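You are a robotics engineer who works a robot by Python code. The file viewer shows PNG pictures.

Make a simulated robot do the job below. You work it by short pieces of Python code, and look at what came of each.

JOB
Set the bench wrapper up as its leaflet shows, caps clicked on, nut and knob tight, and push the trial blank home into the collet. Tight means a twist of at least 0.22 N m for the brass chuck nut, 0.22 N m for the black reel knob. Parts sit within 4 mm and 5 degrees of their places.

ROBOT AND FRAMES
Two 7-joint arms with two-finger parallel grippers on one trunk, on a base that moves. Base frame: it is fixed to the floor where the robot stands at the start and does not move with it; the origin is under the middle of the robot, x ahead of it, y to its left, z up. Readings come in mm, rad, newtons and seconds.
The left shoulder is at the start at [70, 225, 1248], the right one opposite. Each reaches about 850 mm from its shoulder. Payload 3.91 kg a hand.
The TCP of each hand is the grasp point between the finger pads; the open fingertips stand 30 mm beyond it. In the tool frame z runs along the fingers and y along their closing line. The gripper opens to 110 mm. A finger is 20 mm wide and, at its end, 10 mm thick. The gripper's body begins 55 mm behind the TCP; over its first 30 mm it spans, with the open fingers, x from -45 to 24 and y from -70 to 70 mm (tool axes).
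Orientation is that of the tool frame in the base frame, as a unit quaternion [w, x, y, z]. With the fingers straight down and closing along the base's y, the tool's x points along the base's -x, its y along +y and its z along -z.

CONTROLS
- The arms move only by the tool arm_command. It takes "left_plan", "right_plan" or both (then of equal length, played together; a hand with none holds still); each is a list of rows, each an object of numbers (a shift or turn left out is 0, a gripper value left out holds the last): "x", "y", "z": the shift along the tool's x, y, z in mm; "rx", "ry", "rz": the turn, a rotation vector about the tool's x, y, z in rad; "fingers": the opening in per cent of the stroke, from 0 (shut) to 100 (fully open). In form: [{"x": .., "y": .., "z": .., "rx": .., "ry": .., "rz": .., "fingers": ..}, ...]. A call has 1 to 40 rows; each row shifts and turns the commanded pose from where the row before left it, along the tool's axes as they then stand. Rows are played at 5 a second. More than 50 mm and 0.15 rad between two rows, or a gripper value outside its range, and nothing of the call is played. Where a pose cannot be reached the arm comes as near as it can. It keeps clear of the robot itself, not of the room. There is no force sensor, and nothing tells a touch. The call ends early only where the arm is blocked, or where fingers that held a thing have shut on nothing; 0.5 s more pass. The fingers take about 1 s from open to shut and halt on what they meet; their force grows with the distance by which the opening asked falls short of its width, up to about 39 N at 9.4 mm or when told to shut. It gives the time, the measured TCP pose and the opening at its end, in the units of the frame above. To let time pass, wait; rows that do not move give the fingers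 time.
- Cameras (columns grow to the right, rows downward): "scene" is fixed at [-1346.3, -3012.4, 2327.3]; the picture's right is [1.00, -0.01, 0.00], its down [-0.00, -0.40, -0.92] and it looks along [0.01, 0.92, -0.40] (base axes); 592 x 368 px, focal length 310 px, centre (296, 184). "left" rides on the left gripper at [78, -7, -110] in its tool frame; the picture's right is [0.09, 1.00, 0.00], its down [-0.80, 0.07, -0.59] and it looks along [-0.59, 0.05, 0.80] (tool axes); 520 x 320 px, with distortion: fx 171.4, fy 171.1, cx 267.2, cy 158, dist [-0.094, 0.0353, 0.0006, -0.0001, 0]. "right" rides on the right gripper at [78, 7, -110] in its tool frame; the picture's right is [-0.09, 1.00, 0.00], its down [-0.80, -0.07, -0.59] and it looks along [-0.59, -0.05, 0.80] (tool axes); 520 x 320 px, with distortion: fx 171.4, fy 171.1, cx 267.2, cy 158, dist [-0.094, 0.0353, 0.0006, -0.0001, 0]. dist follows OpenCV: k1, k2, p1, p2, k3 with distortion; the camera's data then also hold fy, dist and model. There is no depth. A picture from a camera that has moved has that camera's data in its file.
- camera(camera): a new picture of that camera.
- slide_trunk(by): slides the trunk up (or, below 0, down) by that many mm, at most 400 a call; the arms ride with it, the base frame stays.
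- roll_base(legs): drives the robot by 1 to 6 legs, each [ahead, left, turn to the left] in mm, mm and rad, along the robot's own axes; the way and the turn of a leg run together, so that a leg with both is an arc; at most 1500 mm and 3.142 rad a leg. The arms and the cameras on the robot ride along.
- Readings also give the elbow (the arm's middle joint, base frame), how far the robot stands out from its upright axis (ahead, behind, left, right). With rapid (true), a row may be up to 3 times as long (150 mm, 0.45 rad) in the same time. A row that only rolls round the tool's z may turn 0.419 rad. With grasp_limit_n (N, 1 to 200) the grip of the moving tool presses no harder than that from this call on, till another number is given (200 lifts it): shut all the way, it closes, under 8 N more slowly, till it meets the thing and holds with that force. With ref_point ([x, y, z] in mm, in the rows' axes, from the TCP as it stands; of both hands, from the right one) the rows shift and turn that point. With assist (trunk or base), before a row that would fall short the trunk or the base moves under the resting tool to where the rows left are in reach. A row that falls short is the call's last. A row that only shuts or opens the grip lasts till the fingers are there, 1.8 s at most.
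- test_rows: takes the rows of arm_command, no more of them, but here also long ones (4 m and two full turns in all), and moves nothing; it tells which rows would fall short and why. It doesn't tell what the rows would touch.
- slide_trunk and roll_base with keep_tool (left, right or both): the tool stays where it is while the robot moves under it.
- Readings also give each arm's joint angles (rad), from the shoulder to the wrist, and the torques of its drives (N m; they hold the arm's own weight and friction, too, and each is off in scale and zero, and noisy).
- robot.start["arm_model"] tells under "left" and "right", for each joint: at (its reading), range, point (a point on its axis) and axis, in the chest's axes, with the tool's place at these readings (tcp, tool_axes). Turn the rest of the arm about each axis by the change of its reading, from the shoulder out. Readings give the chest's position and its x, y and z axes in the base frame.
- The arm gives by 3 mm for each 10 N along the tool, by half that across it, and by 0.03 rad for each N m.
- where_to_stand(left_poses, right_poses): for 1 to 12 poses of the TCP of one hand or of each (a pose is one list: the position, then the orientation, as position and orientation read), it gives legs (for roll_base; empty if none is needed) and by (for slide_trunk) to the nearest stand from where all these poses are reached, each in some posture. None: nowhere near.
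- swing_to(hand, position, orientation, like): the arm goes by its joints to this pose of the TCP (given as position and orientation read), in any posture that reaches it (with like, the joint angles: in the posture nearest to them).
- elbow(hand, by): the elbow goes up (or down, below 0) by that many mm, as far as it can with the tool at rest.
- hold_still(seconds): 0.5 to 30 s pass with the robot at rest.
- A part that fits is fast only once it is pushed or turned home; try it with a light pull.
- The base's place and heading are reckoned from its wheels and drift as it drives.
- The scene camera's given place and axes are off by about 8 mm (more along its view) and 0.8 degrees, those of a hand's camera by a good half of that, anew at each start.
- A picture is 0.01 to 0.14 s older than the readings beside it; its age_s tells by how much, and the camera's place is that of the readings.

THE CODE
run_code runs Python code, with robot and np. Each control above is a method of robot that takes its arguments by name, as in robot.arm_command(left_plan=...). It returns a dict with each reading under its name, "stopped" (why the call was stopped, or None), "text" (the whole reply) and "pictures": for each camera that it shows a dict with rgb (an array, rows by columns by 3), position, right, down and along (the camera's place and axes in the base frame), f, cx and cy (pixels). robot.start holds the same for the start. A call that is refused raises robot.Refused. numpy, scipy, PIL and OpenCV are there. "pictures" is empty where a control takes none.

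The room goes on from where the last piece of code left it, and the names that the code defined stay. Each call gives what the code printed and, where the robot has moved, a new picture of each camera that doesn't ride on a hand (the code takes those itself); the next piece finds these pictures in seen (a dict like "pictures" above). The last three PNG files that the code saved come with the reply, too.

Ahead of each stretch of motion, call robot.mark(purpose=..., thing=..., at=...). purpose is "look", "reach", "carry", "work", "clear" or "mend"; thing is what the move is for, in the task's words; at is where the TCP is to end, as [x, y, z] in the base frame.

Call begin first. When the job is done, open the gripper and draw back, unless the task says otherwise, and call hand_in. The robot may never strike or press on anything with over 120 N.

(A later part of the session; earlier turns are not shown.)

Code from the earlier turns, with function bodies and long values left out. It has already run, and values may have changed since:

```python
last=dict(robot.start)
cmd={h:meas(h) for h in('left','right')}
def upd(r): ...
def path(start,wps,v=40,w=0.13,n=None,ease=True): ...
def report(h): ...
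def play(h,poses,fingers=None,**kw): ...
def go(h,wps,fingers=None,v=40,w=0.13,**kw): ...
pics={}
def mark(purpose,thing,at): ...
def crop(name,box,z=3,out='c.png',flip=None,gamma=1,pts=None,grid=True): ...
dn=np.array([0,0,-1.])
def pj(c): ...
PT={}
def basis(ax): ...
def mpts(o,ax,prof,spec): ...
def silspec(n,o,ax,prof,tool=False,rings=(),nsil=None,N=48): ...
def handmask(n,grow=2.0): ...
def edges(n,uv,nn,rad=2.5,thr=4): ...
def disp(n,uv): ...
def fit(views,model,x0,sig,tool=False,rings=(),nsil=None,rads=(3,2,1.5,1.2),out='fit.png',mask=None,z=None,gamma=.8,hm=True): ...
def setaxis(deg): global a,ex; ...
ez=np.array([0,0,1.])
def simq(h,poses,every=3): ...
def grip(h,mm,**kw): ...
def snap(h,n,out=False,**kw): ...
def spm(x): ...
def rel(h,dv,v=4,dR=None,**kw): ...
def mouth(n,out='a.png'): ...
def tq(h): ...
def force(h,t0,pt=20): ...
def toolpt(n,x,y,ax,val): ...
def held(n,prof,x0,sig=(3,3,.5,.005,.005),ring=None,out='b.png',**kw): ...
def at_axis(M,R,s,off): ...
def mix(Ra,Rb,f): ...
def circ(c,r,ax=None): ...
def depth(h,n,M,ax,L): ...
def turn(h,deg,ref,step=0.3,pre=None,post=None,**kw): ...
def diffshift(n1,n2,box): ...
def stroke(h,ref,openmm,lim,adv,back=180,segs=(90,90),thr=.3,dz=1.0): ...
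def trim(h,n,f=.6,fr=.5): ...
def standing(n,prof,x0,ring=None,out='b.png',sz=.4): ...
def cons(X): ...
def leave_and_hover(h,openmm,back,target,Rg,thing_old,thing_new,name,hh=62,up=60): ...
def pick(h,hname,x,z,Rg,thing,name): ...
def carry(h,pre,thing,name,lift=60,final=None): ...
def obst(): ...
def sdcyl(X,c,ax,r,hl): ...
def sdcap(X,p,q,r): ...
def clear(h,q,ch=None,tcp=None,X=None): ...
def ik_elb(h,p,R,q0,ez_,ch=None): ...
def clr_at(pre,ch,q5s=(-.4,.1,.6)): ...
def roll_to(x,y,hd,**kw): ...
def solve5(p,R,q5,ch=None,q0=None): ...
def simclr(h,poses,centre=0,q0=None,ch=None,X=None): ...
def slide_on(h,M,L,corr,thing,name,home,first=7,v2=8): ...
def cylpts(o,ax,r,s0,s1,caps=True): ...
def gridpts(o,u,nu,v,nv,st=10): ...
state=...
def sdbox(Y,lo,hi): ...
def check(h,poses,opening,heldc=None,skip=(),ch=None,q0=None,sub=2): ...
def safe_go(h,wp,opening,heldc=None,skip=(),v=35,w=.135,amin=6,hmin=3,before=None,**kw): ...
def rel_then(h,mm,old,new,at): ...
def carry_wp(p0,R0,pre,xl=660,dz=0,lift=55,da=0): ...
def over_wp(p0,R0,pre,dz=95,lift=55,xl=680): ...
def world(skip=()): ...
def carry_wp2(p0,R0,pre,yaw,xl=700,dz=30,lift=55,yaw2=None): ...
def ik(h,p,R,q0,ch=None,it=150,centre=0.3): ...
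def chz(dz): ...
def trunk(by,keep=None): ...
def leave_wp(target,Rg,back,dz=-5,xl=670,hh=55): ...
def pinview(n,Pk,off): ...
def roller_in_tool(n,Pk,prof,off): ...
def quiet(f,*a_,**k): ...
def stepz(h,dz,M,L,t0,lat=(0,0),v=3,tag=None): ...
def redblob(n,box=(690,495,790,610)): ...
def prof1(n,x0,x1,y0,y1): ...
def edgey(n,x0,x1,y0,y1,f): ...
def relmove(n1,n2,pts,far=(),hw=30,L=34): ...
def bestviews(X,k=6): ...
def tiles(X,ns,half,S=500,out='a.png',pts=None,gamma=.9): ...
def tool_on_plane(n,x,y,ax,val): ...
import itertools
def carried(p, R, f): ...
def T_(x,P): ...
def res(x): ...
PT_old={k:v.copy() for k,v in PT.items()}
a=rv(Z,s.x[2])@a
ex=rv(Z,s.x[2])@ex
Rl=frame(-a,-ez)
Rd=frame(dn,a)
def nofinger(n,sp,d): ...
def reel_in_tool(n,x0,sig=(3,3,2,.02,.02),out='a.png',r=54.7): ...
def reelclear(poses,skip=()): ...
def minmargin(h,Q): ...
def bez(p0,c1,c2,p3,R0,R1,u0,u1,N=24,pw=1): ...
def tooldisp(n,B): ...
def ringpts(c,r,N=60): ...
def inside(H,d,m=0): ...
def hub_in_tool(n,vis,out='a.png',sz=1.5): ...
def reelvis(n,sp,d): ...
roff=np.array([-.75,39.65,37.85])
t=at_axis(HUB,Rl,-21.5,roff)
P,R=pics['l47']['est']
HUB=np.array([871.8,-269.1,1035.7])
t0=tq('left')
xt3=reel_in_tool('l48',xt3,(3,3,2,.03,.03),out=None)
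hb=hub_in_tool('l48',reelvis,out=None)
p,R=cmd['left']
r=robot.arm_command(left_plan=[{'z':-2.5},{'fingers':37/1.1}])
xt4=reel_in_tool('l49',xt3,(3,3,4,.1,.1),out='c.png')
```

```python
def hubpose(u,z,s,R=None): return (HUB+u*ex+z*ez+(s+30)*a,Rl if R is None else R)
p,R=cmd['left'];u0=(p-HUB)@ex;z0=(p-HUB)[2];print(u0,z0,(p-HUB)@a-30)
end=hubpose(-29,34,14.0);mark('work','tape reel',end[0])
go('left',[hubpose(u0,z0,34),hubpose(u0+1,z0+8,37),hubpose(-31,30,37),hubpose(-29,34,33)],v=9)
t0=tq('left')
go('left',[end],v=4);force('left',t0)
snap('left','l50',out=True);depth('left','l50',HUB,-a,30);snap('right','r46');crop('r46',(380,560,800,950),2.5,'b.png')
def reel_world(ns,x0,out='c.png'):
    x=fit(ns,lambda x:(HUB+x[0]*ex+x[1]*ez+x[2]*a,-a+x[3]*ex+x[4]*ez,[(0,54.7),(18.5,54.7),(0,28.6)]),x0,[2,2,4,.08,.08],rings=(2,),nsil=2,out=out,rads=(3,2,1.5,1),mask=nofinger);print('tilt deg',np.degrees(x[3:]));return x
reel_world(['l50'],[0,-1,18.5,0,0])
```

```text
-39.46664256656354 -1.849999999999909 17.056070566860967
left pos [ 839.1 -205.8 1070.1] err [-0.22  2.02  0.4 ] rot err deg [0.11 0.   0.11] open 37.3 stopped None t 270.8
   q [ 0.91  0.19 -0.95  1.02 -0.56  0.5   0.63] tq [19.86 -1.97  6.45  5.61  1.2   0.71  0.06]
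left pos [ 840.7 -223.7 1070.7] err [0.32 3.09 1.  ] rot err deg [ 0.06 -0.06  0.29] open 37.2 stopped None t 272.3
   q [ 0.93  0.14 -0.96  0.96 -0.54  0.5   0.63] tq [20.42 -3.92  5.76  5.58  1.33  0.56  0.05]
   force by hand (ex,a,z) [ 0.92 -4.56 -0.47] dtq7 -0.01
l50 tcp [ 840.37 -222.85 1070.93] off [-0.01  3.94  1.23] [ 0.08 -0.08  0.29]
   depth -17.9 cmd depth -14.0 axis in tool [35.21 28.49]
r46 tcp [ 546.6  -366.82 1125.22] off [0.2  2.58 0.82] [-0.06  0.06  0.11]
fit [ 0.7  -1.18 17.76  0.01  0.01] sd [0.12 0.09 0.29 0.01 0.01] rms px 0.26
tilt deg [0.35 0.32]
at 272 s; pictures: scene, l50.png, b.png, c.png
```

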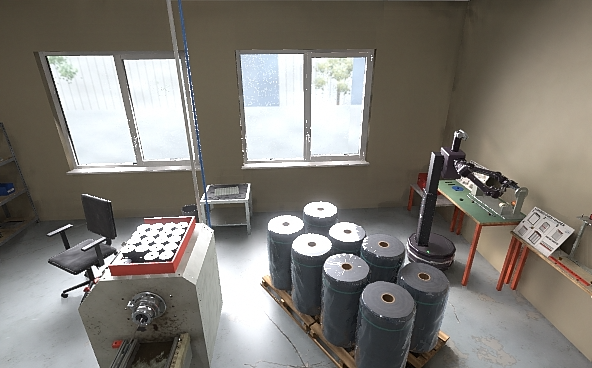

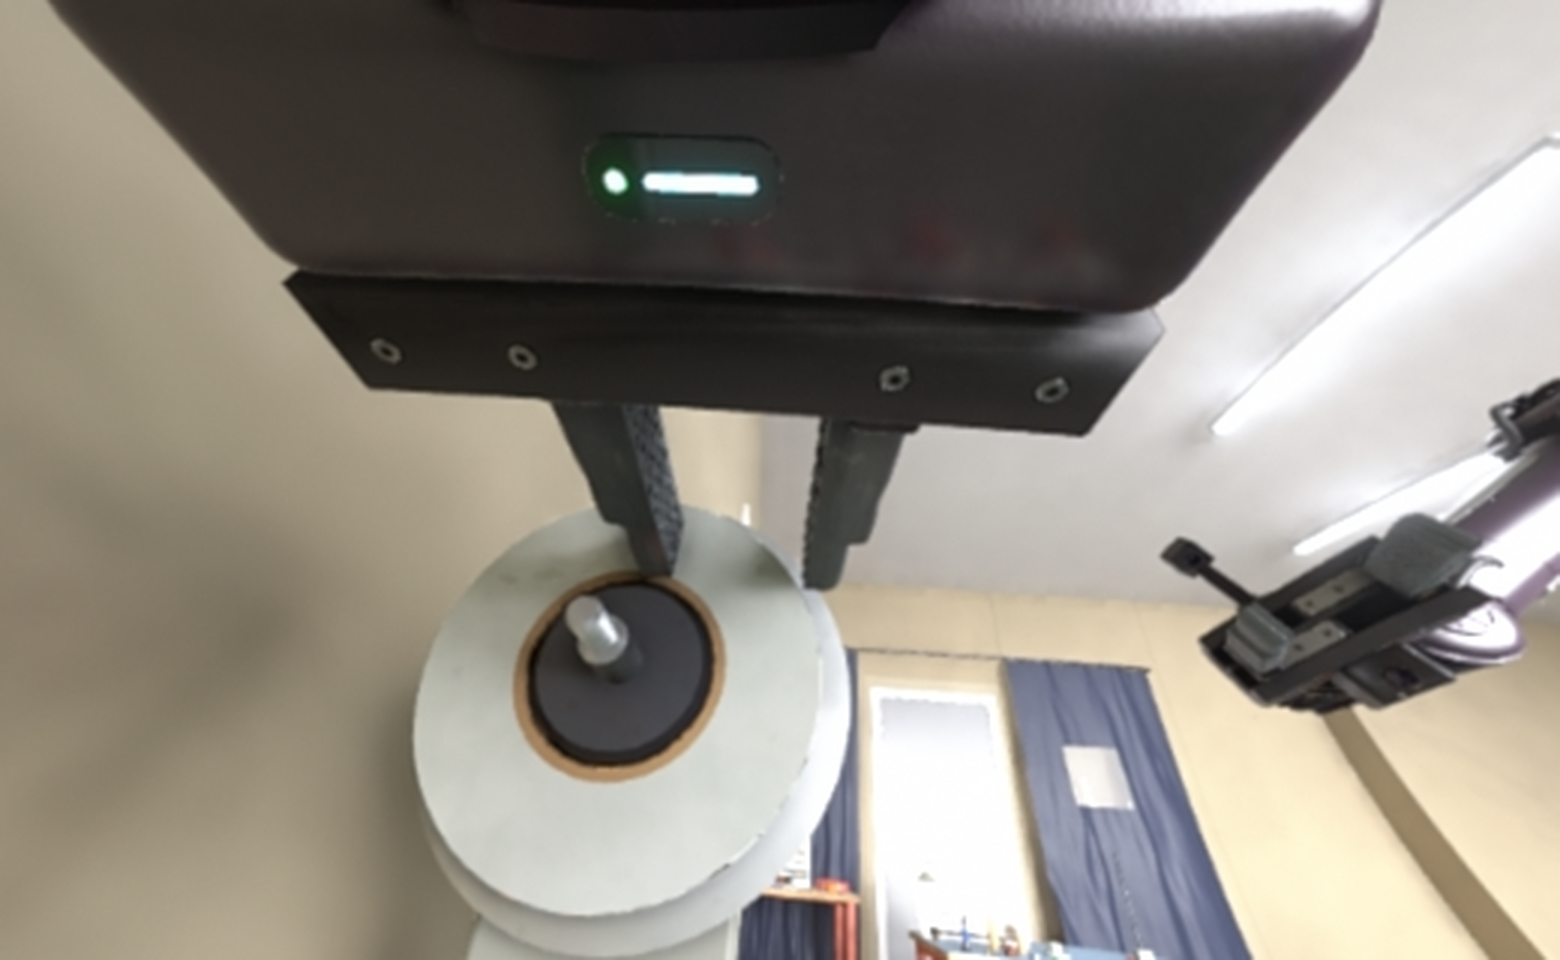

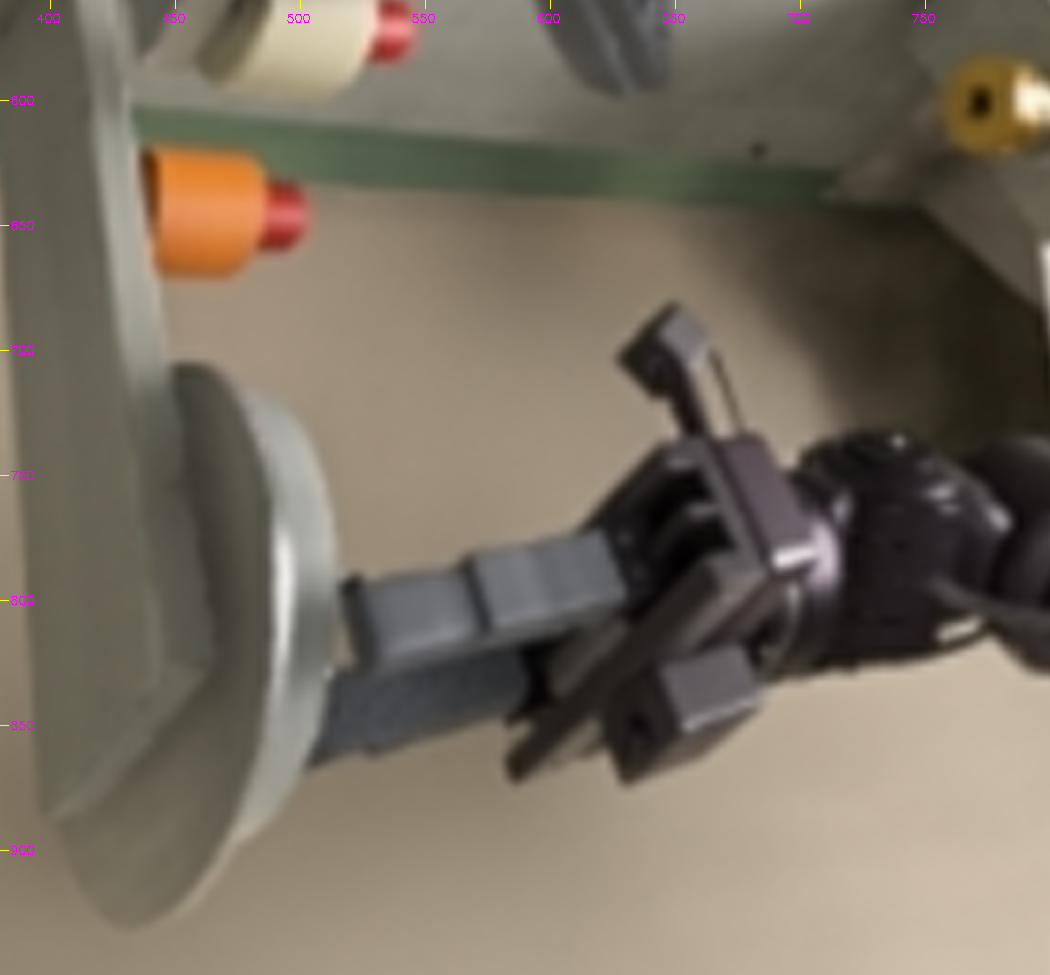

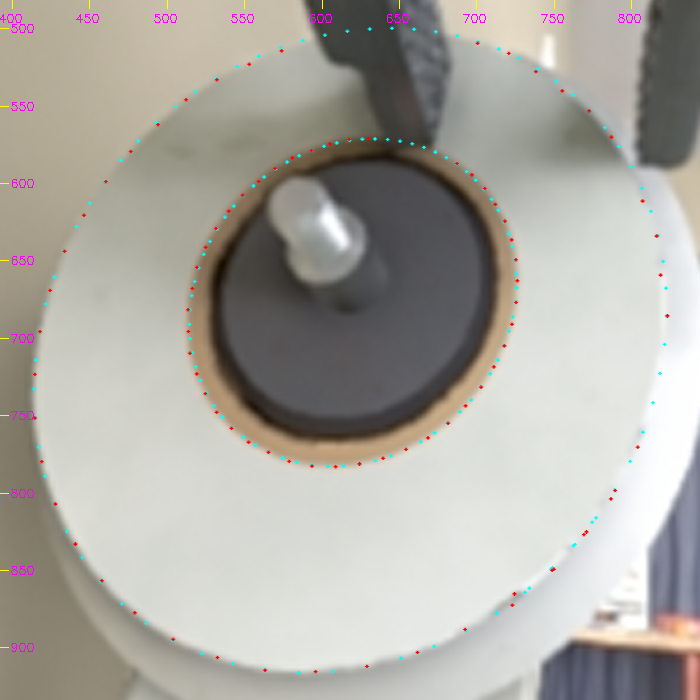

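```python
state['reel']='on'
tgt=PT['flange']+[0,0,13];hov=tgt+[0,0,45]
p,R=cmd['left'];w1=p+22*a
cands=[]
for x2,y2,z2,dx1,dy1,dz1,u1,pw in itertools.product((700,760),(-80,),(1150,1190),(0,),(-60,-120),(170,220),(.95,),(1.3,1.6,2.0)):
    wp=bez(hov,hov+[dx1,dy1,dz1],np.array([x2,y2,z2],float),w1,Rd,Rl,.02,u1,pw=pw)[::-1]+[(hov,Rd)]
    poses=path(cmd['left'],wp,36,.12);Q=simclr('left',poses)[1]
    if minmargin('left',Q)<.08 or Q[:,2].max()>-.3:continue
    cands.append((round(minmargin('left',Q),2),round(Q[:,2].max(),2),(x2,y2,z2,dx1,dy1,dz1,u1,pw),Q[-1],len(poses),quiet(check,'left',poses[2:-3],56,skip=('reel','p4','disc','post'),sub=1),wp))
cands.sort(key=lambda t:-min(min(t[5]),35)-100*t[0])
for c_ in cands[:10]:print(c_[:6])
```

```text
(np.float64(0.25), np.float64(-0.43), (760, -80, 1190, 0, -60, 170, 0.95, 1.6), array([-0.1 ,  1.57, -0.43,  2.13, -1.11, -0.28,  0.72]), 22, (np.float64(105.0), 33.3))
(np.float64(0.23), np.float64(-0.39), (760, -80, 1150, 0, -60, 220, 0.95, 1.6), array([-0.15,  1.57, -0.39,  2.13, -1.11, -0.28,  0.72]), 22, (np.float64(99.0), 45.2))
(np.float64(0.22), np.float64(-0.58), (760, -80, 1150, 0, -60, 220, 0.95, 1.3), array([ 0.18,  1.57, -0.72,  2.13, -1.11, -0.28,  0.72]), 22, (np.float64(104.0), 44.4))
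(np.float64(0.22), np.float64(-0.33), (760, -80, 1190, 0, -60, 220, 0.95, 1.6), array([-0.2 ,  1.56, -0.33,  2.13, -1.11, -0.28,  0.72]), 22, (np.float64(106.0), 49.8))
(np.float64(0.24), np.float64(-0.59), (760, -80, 1190, 0, -60, 170, 0.95, 1.3), array([ 0.19,  1.57, -0.72,  2.13, -1.11, -0.28,  0.72]), 22, (np.float64(105.0), 32.0))
(np.float64(0.21), np.float64(-0.55), (760, -80, 1190, 0, -60, 220, 0.95, 1.3), array([ 0.17,  1.57, -0.7 ,  2.13, -1.11, -0.28,  0.72]), 22, (np.float64(105.0), 49.9))
(np.float64(0.21), np.float64(-0.53), (760, -80, 1150, 0, -120, 220, 0.95, 1.6), array([ 0.04,  1.57, -0.57,  2.13, -1.11, -0.28,  0.72]), 21, (np.float64(100.0), 34.8))
(np.float64(0.2), np.float64(-0.54), (700, -80, 1190, 0, -60, 170, 0.95, 1.3), array([ 0.07,  1.57, -0.6 ,  2.13, -1.11, -0.28,  0.72]), 22, (np.float64(106.0), 37.3))
(np.float64(0.2), np.float64(-0.61), (760, -80, 1150, 0, -120, 220, 0.95, 1.3), array([ 0.27,  1.57, -0.8 ,  2.13, -1.11, -0.28,  0.72]), 21, (np.float64(106.0), 35.2))
(np.float64(0.2), np.float64(-0.5), (760, -80, 1190, 0, -120, 220, 0.95, 1.6), array([ 0.01,  1.57, -0.54,  2.13, -1.11, -0.28,  0.72]), 22, (np.float64(106.0), 39.0))
at 272 s; pictures: none, as the robot has not moved
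```

```python
wp=bez(hov,hov+[0,-60,220],np.array([760,-80,1150.]),w1,Rd,Rl,.02,.95,pw=1.3)[::-1]+[(hov,Rd)]
poses=path(cmd['left'],wp,36,.12);print(quiet(check,'left',poses[1:],56,q0=last['left_joint angles'],sub=1))
mark('reach','blue flange',tgt)
ok=safe_go('left',wp,38,skip=('reel',),v=36,w=.12,fingers={4:56})
snap('left','l51',out=True);snap('right','r47')
flp=[(0,15.9),(1,16.9),(19,16.9),(19,65.05),(0,6.3)]
xf2=fit(['l51'],lambda x:(x[:3],dn,[(0,x[3]-1),(1,x[3]),(x[4],x[3]),(x[4],x[5]),(0,x[6])]),[*PT['flange'],16.9,19,65.05,6.3],[5,5,.5,1,1,1,1],rings=(3,4),nsil=3,out='c.png',rads=(3,2,1.5,1),mask=nofinger)
```

```text
(np.float64(92.0), 30.5)
  check: arm 55.0 @ 0 55.0 @ 0 of 44 {'finger': (4.2, 'disc', 0), 'body': (52.2, 'p4', 0), 'cam': (68.8, 'head', 15)} q end [ 0.22  1.57 -0.75  2.13 -1.11 -0.28  0.72] margin 0.22
left pos [589.2 349.  892. ] err [-0.    0.29 -0.2 ] rot err deg [ 0.   -0.16  0.11] open 56.6 stopped None t 277.7
   q [ 0.24  1.58 -0.79  2.14 -1.09 -0.27  0.72] tq [ 7.07 10.34  6.75  1.88 -0.08 -0.06  0.06]
l51 tcp [589.14 348.7  892.18] off [-0.06 -0.01 -0.02] [-0.08 -0.21  0.06]
r47 tcp [ 546.9  -366.78 1125.21] off [0.5  2.62 0.81] [-0.13  0.1   0.06]
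fit [589.44 348.56 834.13  16.75  18.34  64.28   5.89] sd [0.09 0.25 0.51 0.12 0.47 0.25 0.09] rms px 0.16
at 278 s; pictures: scene, l51.png, c.png
```

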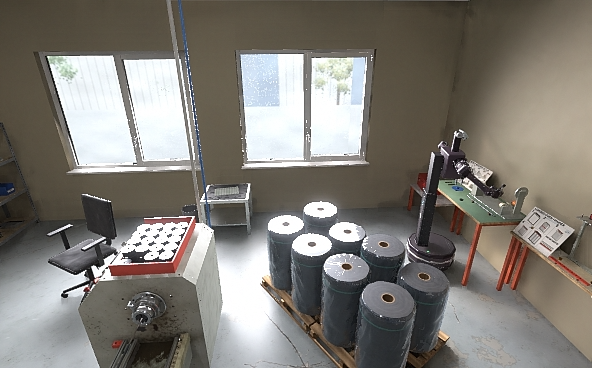

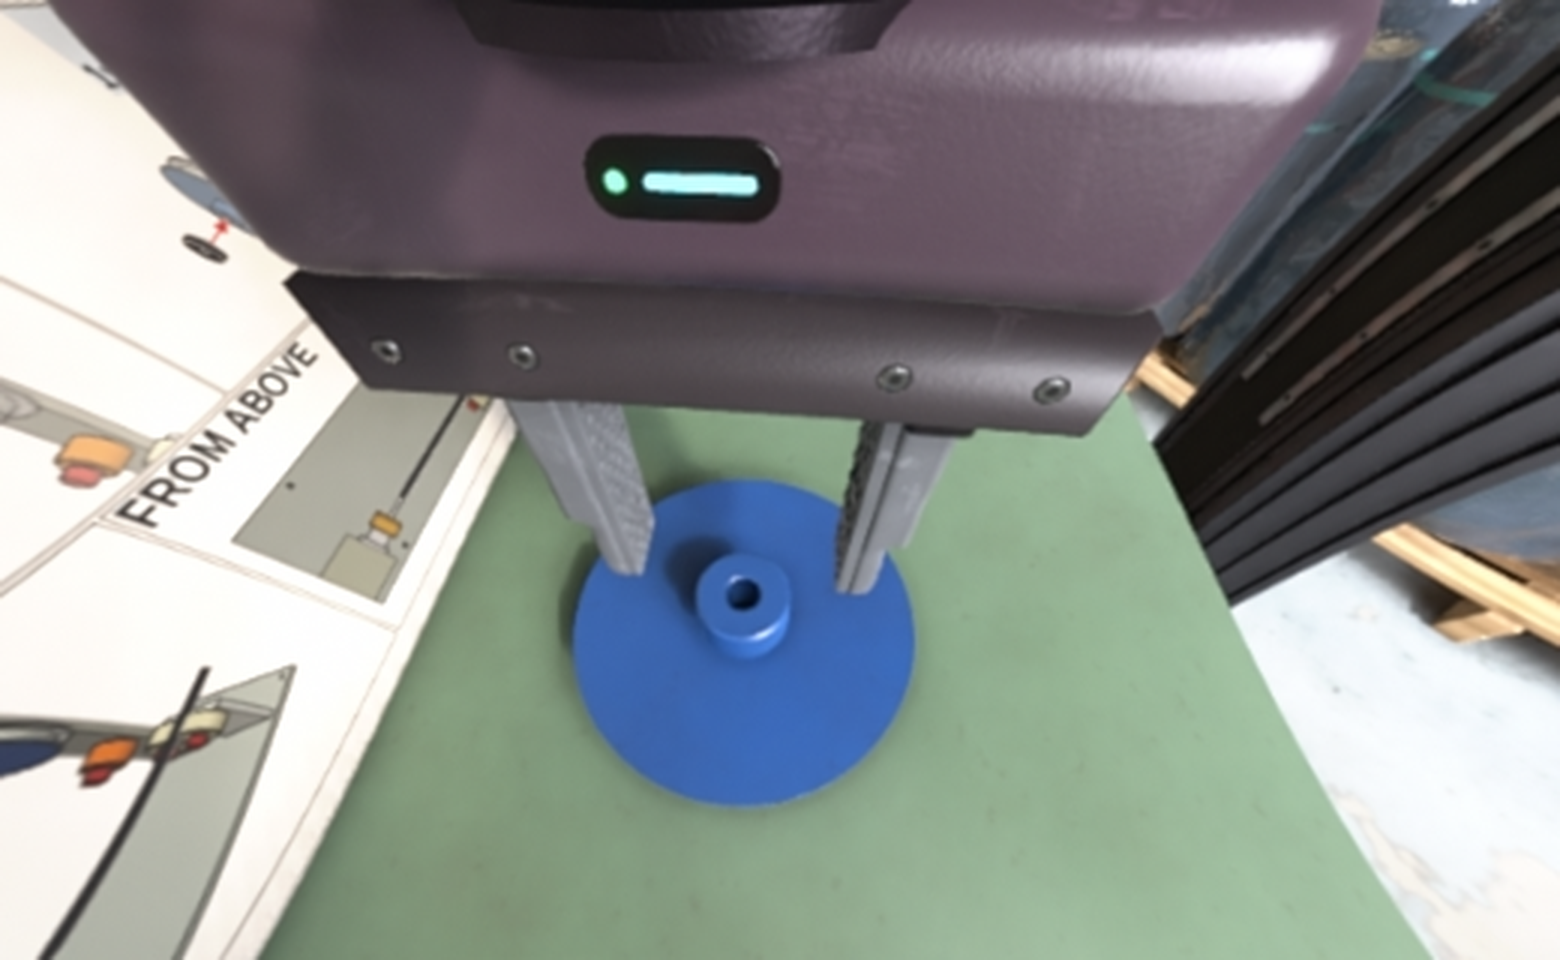

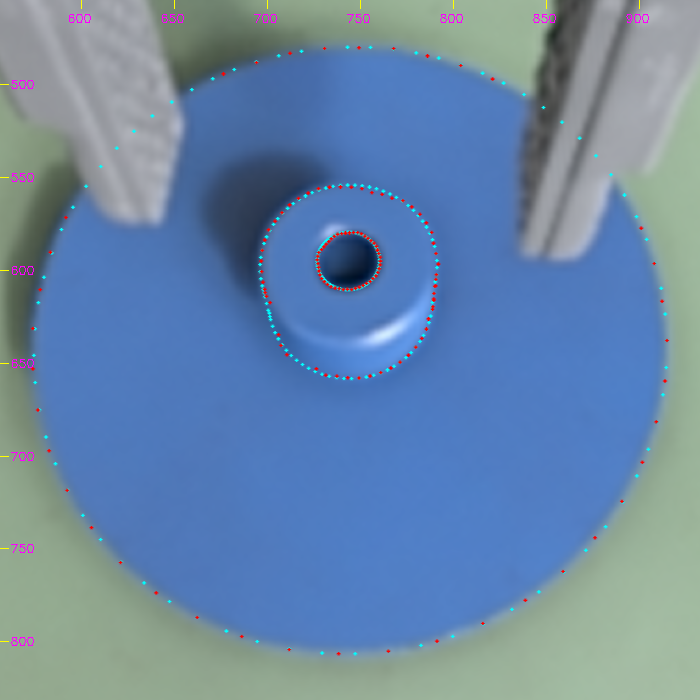

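```python
pick('left','l51',xf2,848.0,Rd,'blue flange','l52')
flp=[(0,15.9),(1,16.9),(18.7,16.9),(18.7,64.8),(0,5.95)]
def fl_in_tool(n,x0,sig=(3,3,1.5,.02,.02),out='c.png'):
    return fit([n],lambda x:(x[:3],[x[3],x[4],1],flp),x0,sig,tool=True,rings=(3,4),nsil=3,out=out,rads=(2.5,2,1.5,1),mask=nofinger)
xt=fl_in_tool('l52',[0,0,14.5,0,0],(3,3,1.5,.004,.004))
state['flange']='held';foff=np.array([xt[0],xt[1],xt[2]+21.7]);pre=at_axis(HUB,Rl,-63,foff);p0=cmd['left'][0]
hc=[(17,xt[2],xt[2]+19),(65,xt[2]+18.7,xt[2]+21.7)]
cands=[]
for dx1,dy1,dz1,x2,y2,z2,pw in itertools.product((-20,10),(-20,-60),(260,310),(740,),(-80,),(1150,1180),(1.3,1.6)):
    wp=[(p0+[0,0,15],Rd)]+bez(p0+[0,0,15],p0+[dx1,dy1,dz1],np.array([x2,y2,z2],float),pre[0],Rd,Rl,.03,.95,pw=pw)
    poses=path(cmd['left'],wp,32,.1);Q=simclr('left',poses)[1]
    if minmargin('left',Q)<.08 or Q[:,2].max()>-.25:continue
    cands.append((round(minmargin('left',Q),2),round(Q[:,2].max(),2),(dx1,dy1,dz1,x2,y2,z2,pw),Q[-1],len(poses),quiet(check,'left',poses[:-4],34,hc,skip=('flange',),sub=1),wp))
cands.sort(key=lambda t:-min(min(t[5]),40)-100*t[0])
for c_ in cands[:10]:print(c_[:6])
```

```text
left pos [590.1 351.2 848.2] err [0.66 2.64 0.2 ] rot err deg [-0.07 -0.25  0.11] open 56.6 stopped None t 279.0
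   q [ 0.2   1.48 -0.83  2.03 -1.02 -0.35  0.63] tq [ 6.41 11.22  6.13  2.01  0.12  0.08  0.01]
left pos [590.4 350.9 848.5] err [0.96 2.34 0.5 ] rot err deg [ 0.   -0.16  0.11] open 32.9 stopped None t 280.2
   q [ 0.2   1.48 -0.83  2.03 -1.03 -0.35  0.63] tq [ 6.1  10.53  5.9   2.46  0.37  0.03 -0.01]
l52 tcp [590.46 350.15 848.17] off [1.02 1.59 0.17] [-0.08 -0.13  0.09]
fit [-2.13  0.32 14.7  -0.    0.  ] sd [0.11 0.09 0.19 0.   0.  ] rms px 0.16
(np.float64(0.26), np.float64(-0.66), (10, -20, 310, 740, -80, 1180, 1.6), array([ 0.97,  0.18, -1.06,  0.79, -0.52,  0.71,  0.63]), 26, (np.float64(86.0), 46.0))
(np.float64(0.26), np.float64(-0.68), (10, -20, 310, 740, -80, 1150, 1.6), array([ 0.97,  0.18, -1.06,  0.79, -0.52,  0.71,  0.63]), 25, (np.float64(78.0), 38.3))
(np.float64(0.24), np.float64(-0.56), (10, -20, 310, 740, -80, 1150, 1.3), array([ 0.96,  0.16, -0.99,  0.76, -0.61,  0.68,  0.54]), 25, (np.float64(87.0), 41.6))
(np.float64(0.24), np.float64(-0.54), (10, -20, 310, 740, -80, 1180, 1.3), array([ 0.96,  0.16, -0.99,  0.76, -0.61,  0.68,  0.54]), 25, (np.float64(96.0), 43.0))
(np.float64(0.22), np.float64(-0.71), (-20, -20, 310, 740, -80, 1150, 1.6), array([ 0.98,  0.19, -1.07,  0.79, -0.5 ,  0.71,  0.64]), 25, (np.float64(78.0), 41.5))
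(np.float64(0.21), np.float64(-0.69), (-20, -20, 310, 740, -80, 1180, 1.6), array([ 0.98,  0.19, -1.08,  0.79, -0.5 ,  0.71,  0.65]), 26, (np.float64(86.0), 48.8))
(np.float64(0.2), np.float64(-0.58), (-20, -20, 310, 740, -80, 1150, 1.3), array([ 0.96,  0.16, -1.  ,  0.77, -0.59,  0.69,  0.56]), 25, (np.float64(87.0), 44.8))
(np.float64(0.19), np.float64(-0.56), (-20, -20, 310, 740, -80, 1180, 1.3), array([ 0.96,  0.16, -1.  ,  0.77, -0.59,  0.69,  0.56]), 25, (np.float64(95.0), 49.0))
(np.float64(0.19), np.float64(-0.66), (-20, -60, 310, 740, -80, 1180, 1.6), array([ 0.97,  0.18, -1.06,  0.79, -0.52,  0.71,  0.63]), 25, (np.float64(88.0), 41.0))
(np.float64(0.2), np.float64(-0.68), (-20, -60, 310, 740, -80, 1150, 1.6), array([ 0.97,  0.18, -1.06,  0.79, -0.52,  0.71,  0.63]), 25, (np.float64(79.0), 38.5))
at 280 s; pictures: scene, c.png
```

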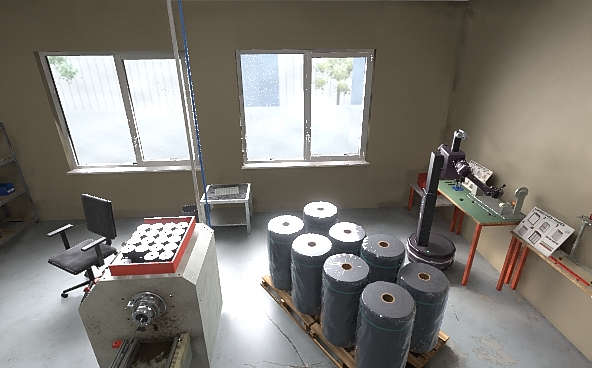

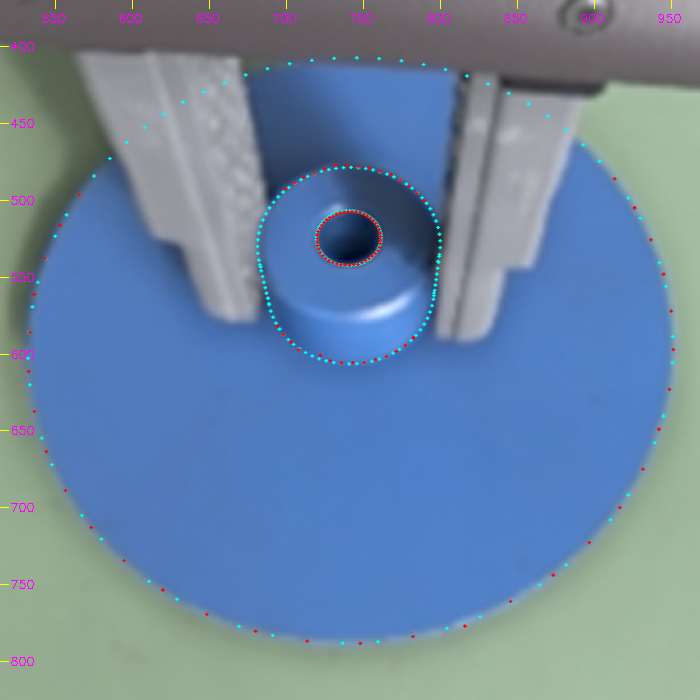

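```python
wp=[(p0+[0,0,15],Rd)]+bez(p0+[0,0,15],p0+[10,-20,310],np.array([740,-80,1150.]),pre[0],Rd,Rl,.03,.95,pw=1.3)
mark('carry','blue flange',at_axis(HUB,Rl,-18.3,foff)[0])
ok=safe_go('left',wp,34,heldc=hc,skip=('flange',),v=32,w=.1)
snap('left','l53',out=True);snap('right','r48');crop('r48',(420,660,700,940),3.5,'b.png',gamma=.7)
xt3=fl_in_tool('l53',xt);print(xt3-xt,np.degrees(xt3[3:]))
def flvis(n,sp,d):
    c=xt3[:3]+[0,0,18.7]
    return ~inside(tooldisp(n,np.vstack([ringpts(c,65),ringpts(c+[0,0,3],65)])),d,-5)&nofinger(n,sp,d)
def hub2(n,vis,out='a.png',sz=.8):
    P,R=pics[n]['est'];c=R.T@(HUB-P);axt=R.T@a
    x=fit([n],lambda x:(x[:3],axt,[(-3,65),(0,65)]),c,[3,3,sz],tool=True,rads=(2.5,2,1.5,1),out=out,mask=vis);print('expected',c,'world',P+R@x,HUB,'tip in tool',x+55.5*axt);return x
hb=hub2('l53',flvis)
```

```text
check: arm 51.0 @ 49 51.0 @ 49 of 50 {'finger': (18.6, 'p4', 49), 'body': (48.2, 'wall', 49), 'cam': (57.1, 'head', 37), 'held0': (10.2, 'p4', 49), 'held1': (7.5, 'p4', 49)} q end [ 0.96  0.16 -1.    0.77 -0.59  0.69  0.56] margin 0.24
left pos [ 867.2 -168.3 1034.1] err [1.29 1.57 0.53] rot err deg [ 0.29 -0.05 -0.17] open 32.9 stopped None t 285.7
   q [ 0.95  0.19 -0.99  0.82 -0.59  0.67  0.56] tq [21.13 -1.23  6.72  5.95  1.4   1.1   0.  ]
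l53 tcp [ 867.3  -168.48 1034.08] off [1.39 1.39 0.52] [ 0.33 -0.19 -0.11]
r48 tcp [ 546.52 -367.27 1125.13] off [0.12 2.13 0.73] [-0.09  0.07 -0.01]
fit [-2.39  0.23 14.85 -0.    0.  ] sd [0.19 0.16 0.25 0.01 0.01] rms px 0.32
[-0.25 -0.09  0.15  0.    0.  ] [-0.01  0.03]
fit [ -2.55  -1.27 100.65] sd [0.23 0.43 0.81] rms px 0.18
expected [ -2.18  -0.94 100.71] world [ 871.47 -269.06 1036.06] [ 871.8 -269.1 1035.7] tip in tool [-2.24 -1.37 45.15]
at 286 s; pictures: scene, b.png, c.png, a.png
```

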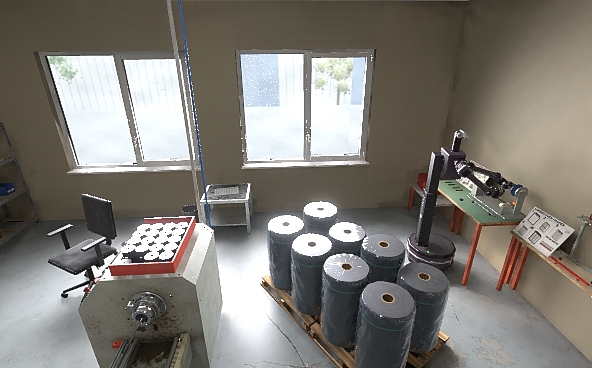

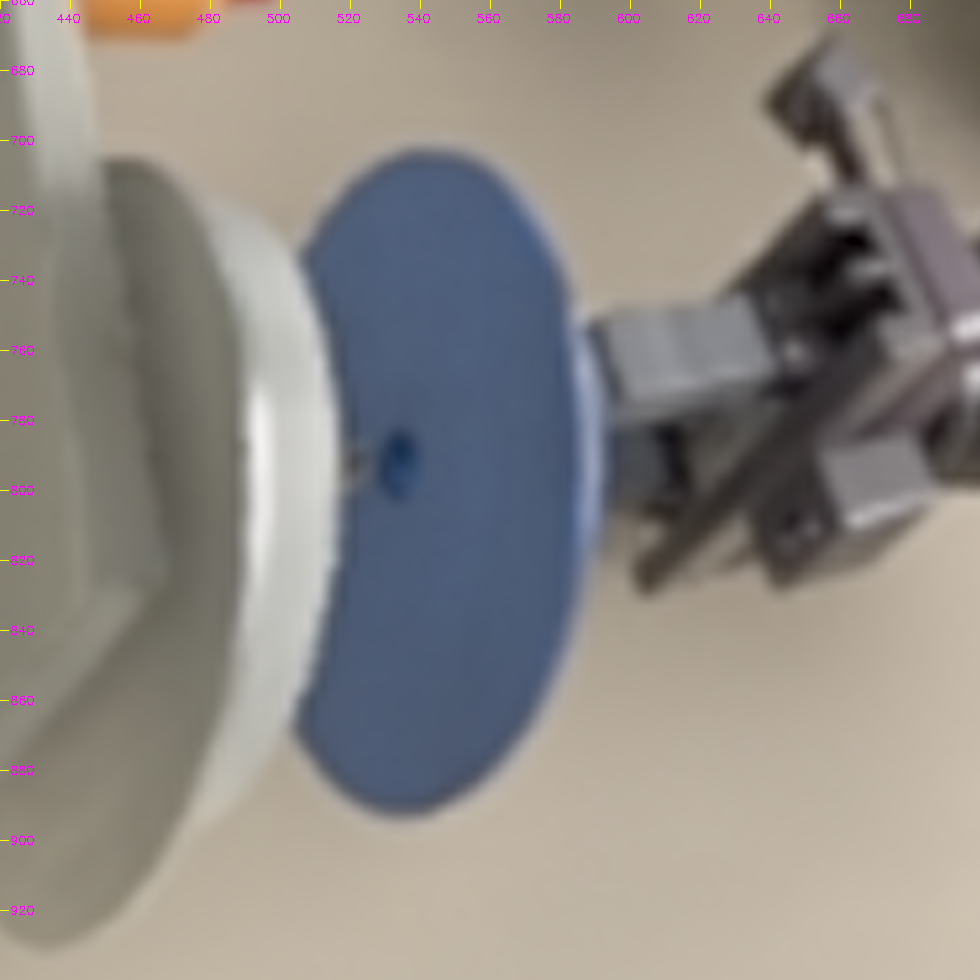

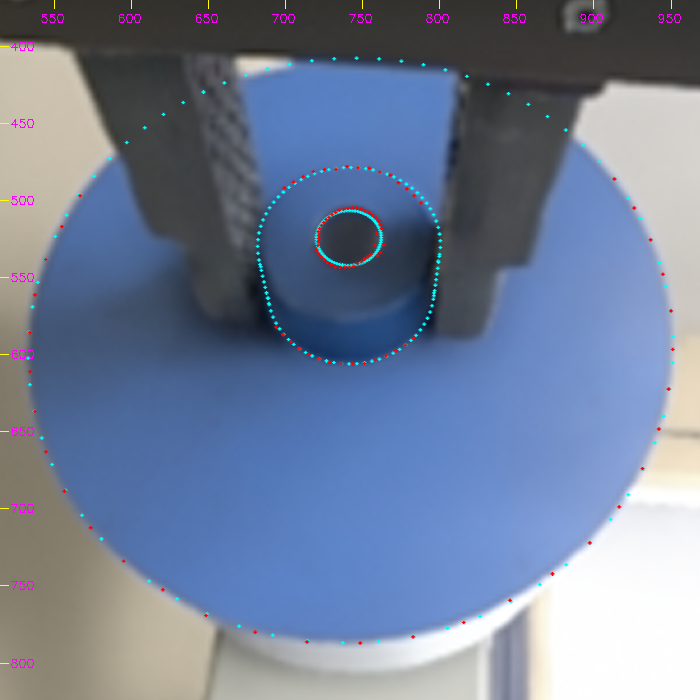

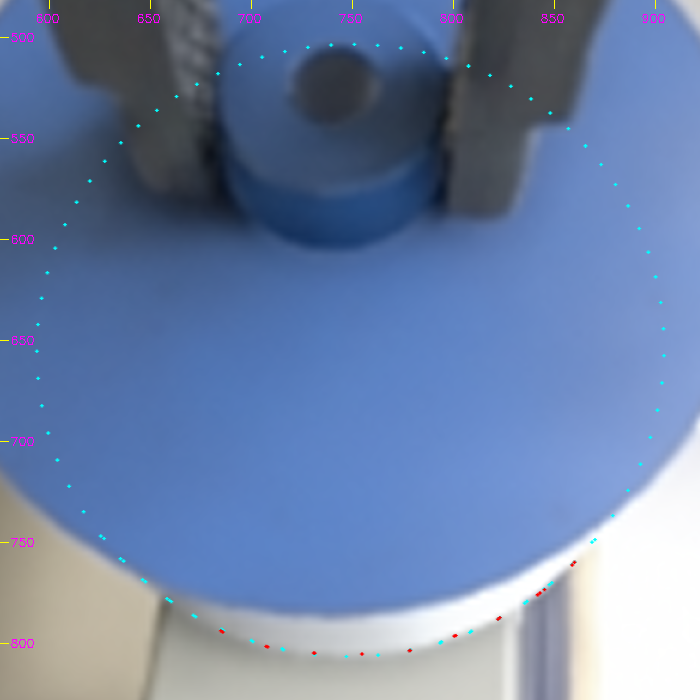

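```python
L=foff[2];t0=tq('left');p,R=cmd['left'];p1=p-1.3*R[:,1]
go('left',[(p1-4*a,R),(p1-21*a,R)],v=6);F=force('left',t0);snap('left','l54');depth('left','l54',HUB,-a,L)
hb=hub2('l54',flvis);P,Rm=pics['l54']['est'];sh=hb+39*Rm.T@a;corr=sh[:2]-np.array([-2.3,.27]);print('corr',corr)
if F@-a<4 and np.abs(corr).max()<2.5:
    p,R=cmd['left'];p1=p+R@np.r_[.7*corr,0]
    go('left',[(p1-2*a,R),(p1-12*a,R)],v=4);F=force('left',t0);snap('left','l55');depth('left','l55',HUB,-a,L)
    if F@-a<5:
        rel('left',-16*a,v=5);F=force('left',t0);snap('left','l56',out=True);depth('left','l56',HUB,-a,L)
snap('right','r49');crop('r49',(420,660,700,940),3.5,'b.png',gamma=.7)
```

```text
left pos [ 866.1 -189.4 1032.9] err [ 0.31  1.51 -0.67] rot err deg [ 0.   -0.11 -0.12] open 32.9 stopped None t 287.8
   q [ 0.96  0.14 -1.    0.76 -0.57  0.68  0.56] tq [22.11 -2.57  6.06  5.66  1.23  1.25  0.03]
   force by hand (ex,a,z) [-0.84 -0.78  0.08] dtq7 0.03
l54 tcp [ 866.54 -188.92 1032.7 ] off [ 0.75  2.   -0.86] [-0.01 -0.16 -0.14]
   depth -44.0 cmd depth -42.0 axis in tool [-2.96  0.96]
fit [-3.22  0.86 80.34] sd [0.43 1.   0.8 ] rms px 0.13
expected [-2.96  0.96 80.35] world [ 871.7  -269.09 1035.95] [ 871.8 -269.1 1035.7] tip in tool [-3.24  0.73 24.84]
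corr [-0.93  0.5 ]
left pos [ 867.7 -202.  1033.7] err [ 0.89  0.87 -0.52] rot err deg [ 0.29 -0.05  0.06] open 32.9 stopped None t 289.1
   q [ 0.98  0.1  -1.02  0.72 -0.56  0.67  0.56] tq [22.3  -3.88  6.52  7.85  1.17  1.91  0.03]
   force by hand (ex,a,z) [-2.89 -1.49  2.6 ] dtq7 0.03
l55 tcp [ 867.79 -202.24 1034.07] off [ 0.98  0.64 -0.15] [ 0.27 -0.04  0.05]
   depth -30.6 cmd depth -30.0 axis in tool [-1.94  0.21]
left pos [ 868.2 -214.3 1032.8] err [ 0.5   4.55 -1.42] rot err deg [ 0.17 -0.05  0.17] open 32.9 stopped None t 290.4
   q [ 1.01  0.04 -1.03  0.65 -0.55  0.69  0.56] tq [23.84 -6.2   5.93  7.71  1.39  1.86  0.05]
   force by hand (ex,a,z) [-1.88 -5.32  2.65] dtq7 0.05
l56 tcp [ 868.14 -214.87 1032.97] off [ 0.43  3.98 -1.25] [ 0.14 -0.13  0.16]
   depth -17.9 cmd depth -14.0 axis in tool [-2.85  0.47]
r49 tcp [ 546.83 -366.96 1124.78] off [0.43 2.44 0.38] [-0.12  0.12  0.05]
at 290 s; pictures: scene, a.png, l56.png, b.png
```

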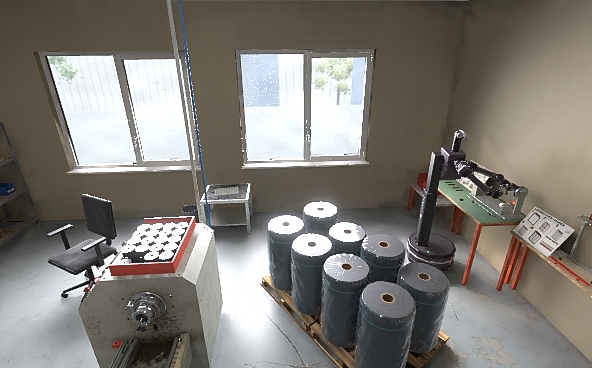

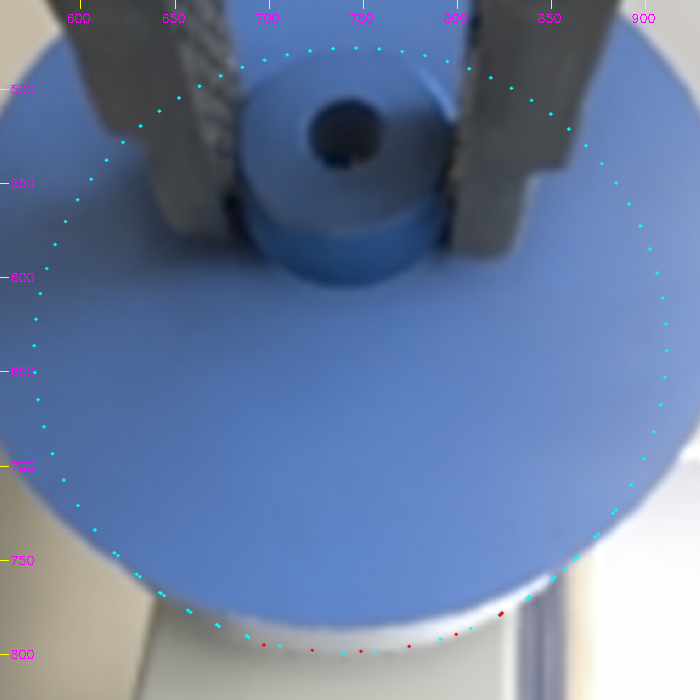

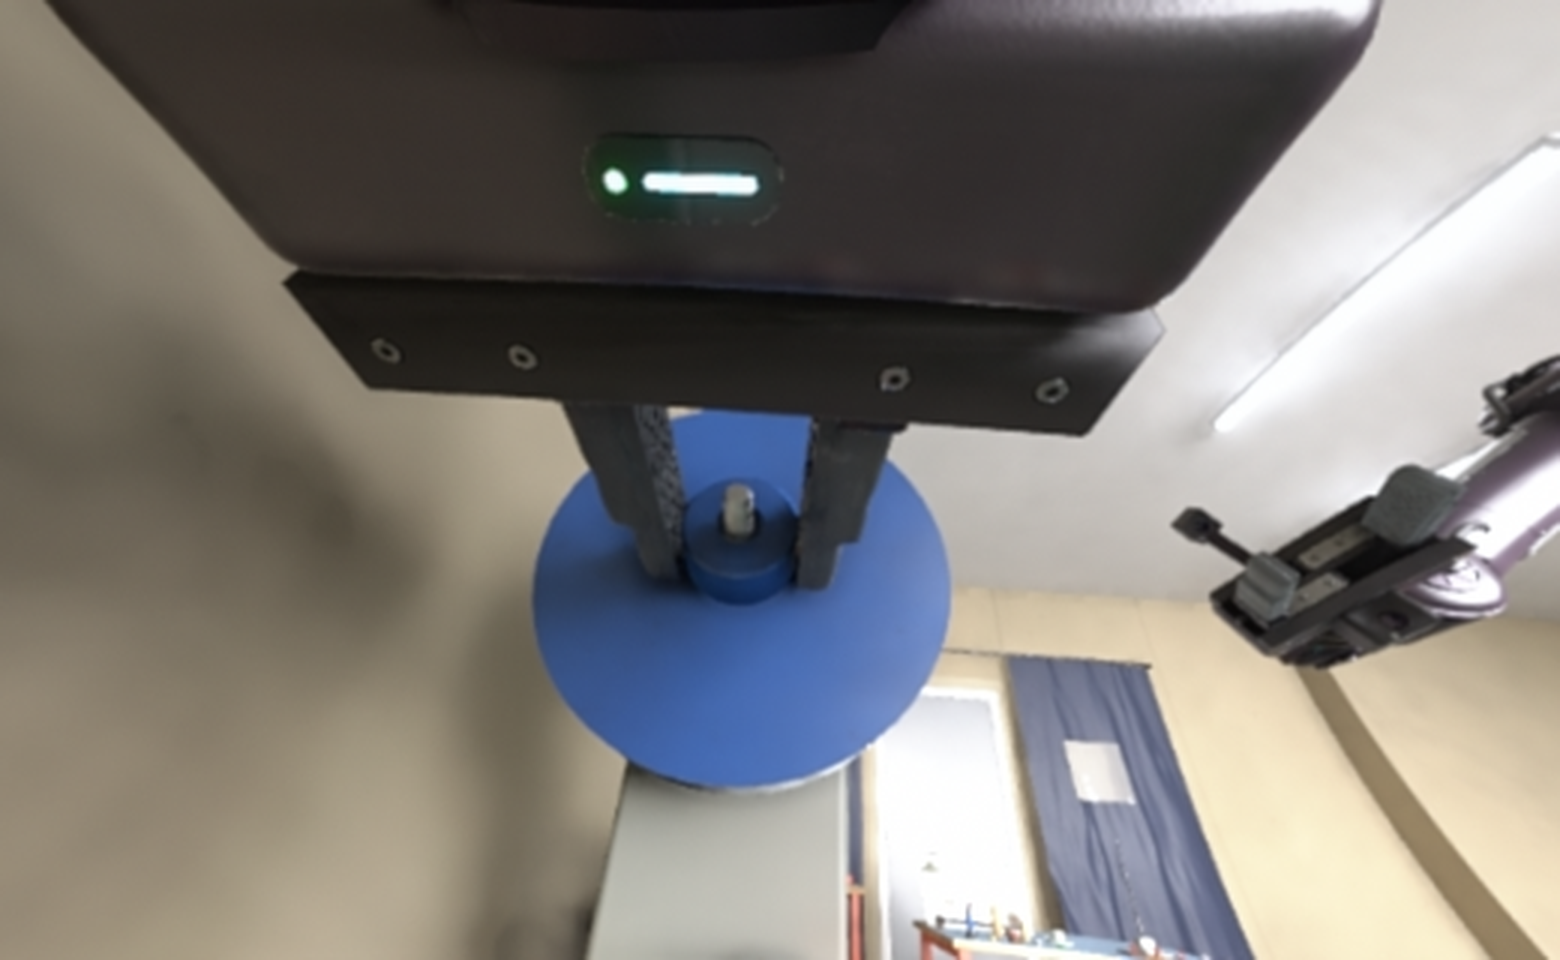

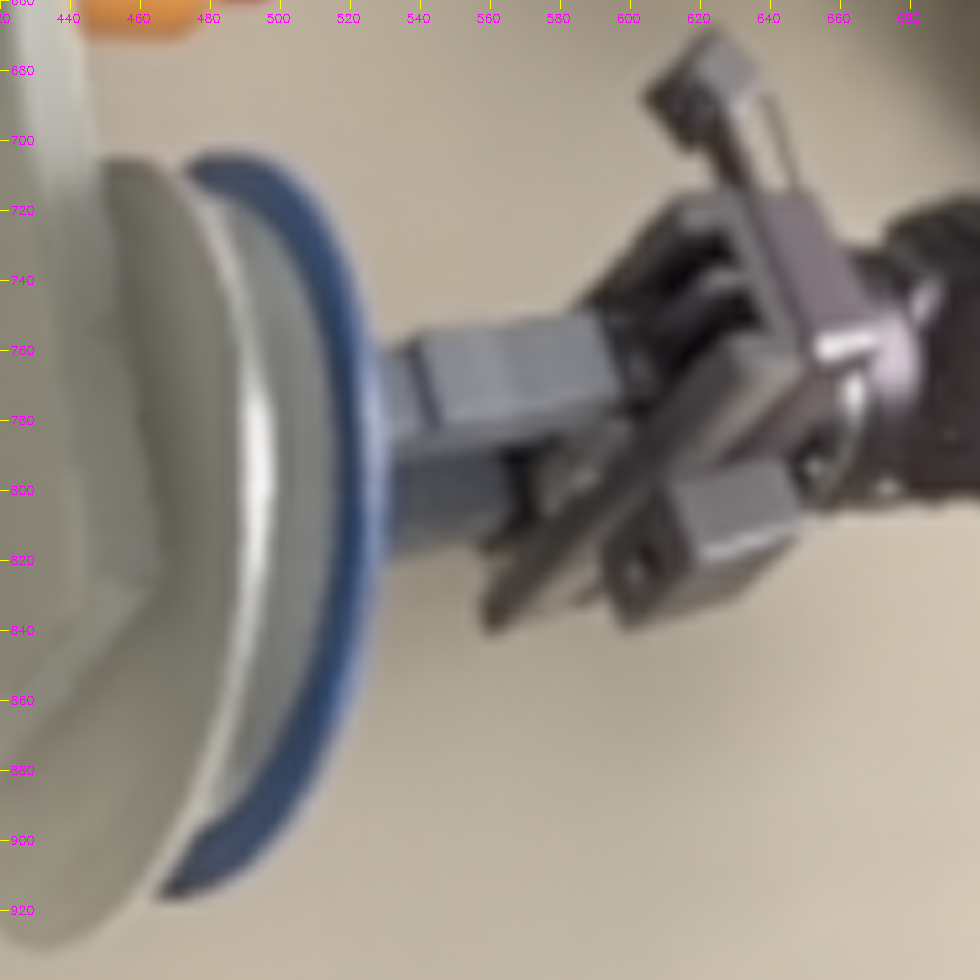

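```python
K=PT_old['knob'];bv=bestviews(K,12);print(bv)
tiles(K-[0,0,8],['l37','l38','l33','l34','l24','l25'],38,out='a.png',gamma=.55)
xk=fit(['l37','l38','l33','l34','l24','l25'],lambda x:(x[:3],dn,[(0,x[3]-1.5),(1.5,x[3]),(x[4]-1.5,x[3]),(x[4],x[3]-1.5),(0,x[5])]),[*K,22.5,17,4.5],[3,3,2,2,3,1],rings=(4,),nsil=4,out='b.png',rads=(3,2,1.5,1),mask=nofinger,gamma=.6)
P,R=pics['l56']['est'];axt=R.T@a
xp=fit(['l56'],lambda x:(x[:3],-axt,[(0,3.1),(1,3.95),(10,3.95)]),R.T@(PT['p4']-P),[.4,.4,3],tool=True,rads=(2,1.5,1),out='c.png',mask=lambda n,sp,d:d[:,1]<515)
print('thread beyond flange hub',xt3[2]-xp[2],'tip s',(P+R@xp-HUB)@a)
```

```text
[(147, 'l38', array([999., 605.])), (191, 'l37', array([939., 671.])), (249, 'l34', array([1421.,  521.])), (253, 'l24', array([1103.,  512.])), (276, 'l33', array([1283.,  584.])), (277, 'l41', array([980., 621.])), (340, 'l13', array([1409.,  586.])), (344, 'r10', array([1274.,  606.])), (346, 'r11', array([1259.,  587.])), (346, 'r13', array([1267.,  606.])), (349, 'r12', array([1237.,  563.])), (351, 'r14', array([1237.,  568.]))]
fit [483.54  52.04 819.09  19.95  21.77   4.22] sd [0.08 0.12 0.14 0.05 0.32 0.05] rms px 0.32
fit [-2.76  0.56  0.93] sd [0.4  0.11 0.57] rms px 0.31
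thread beyond flange hub 13.923957625083643 tip s 53.413334646842976
at 290 s; pictures: a.png, b.png, c.png
```

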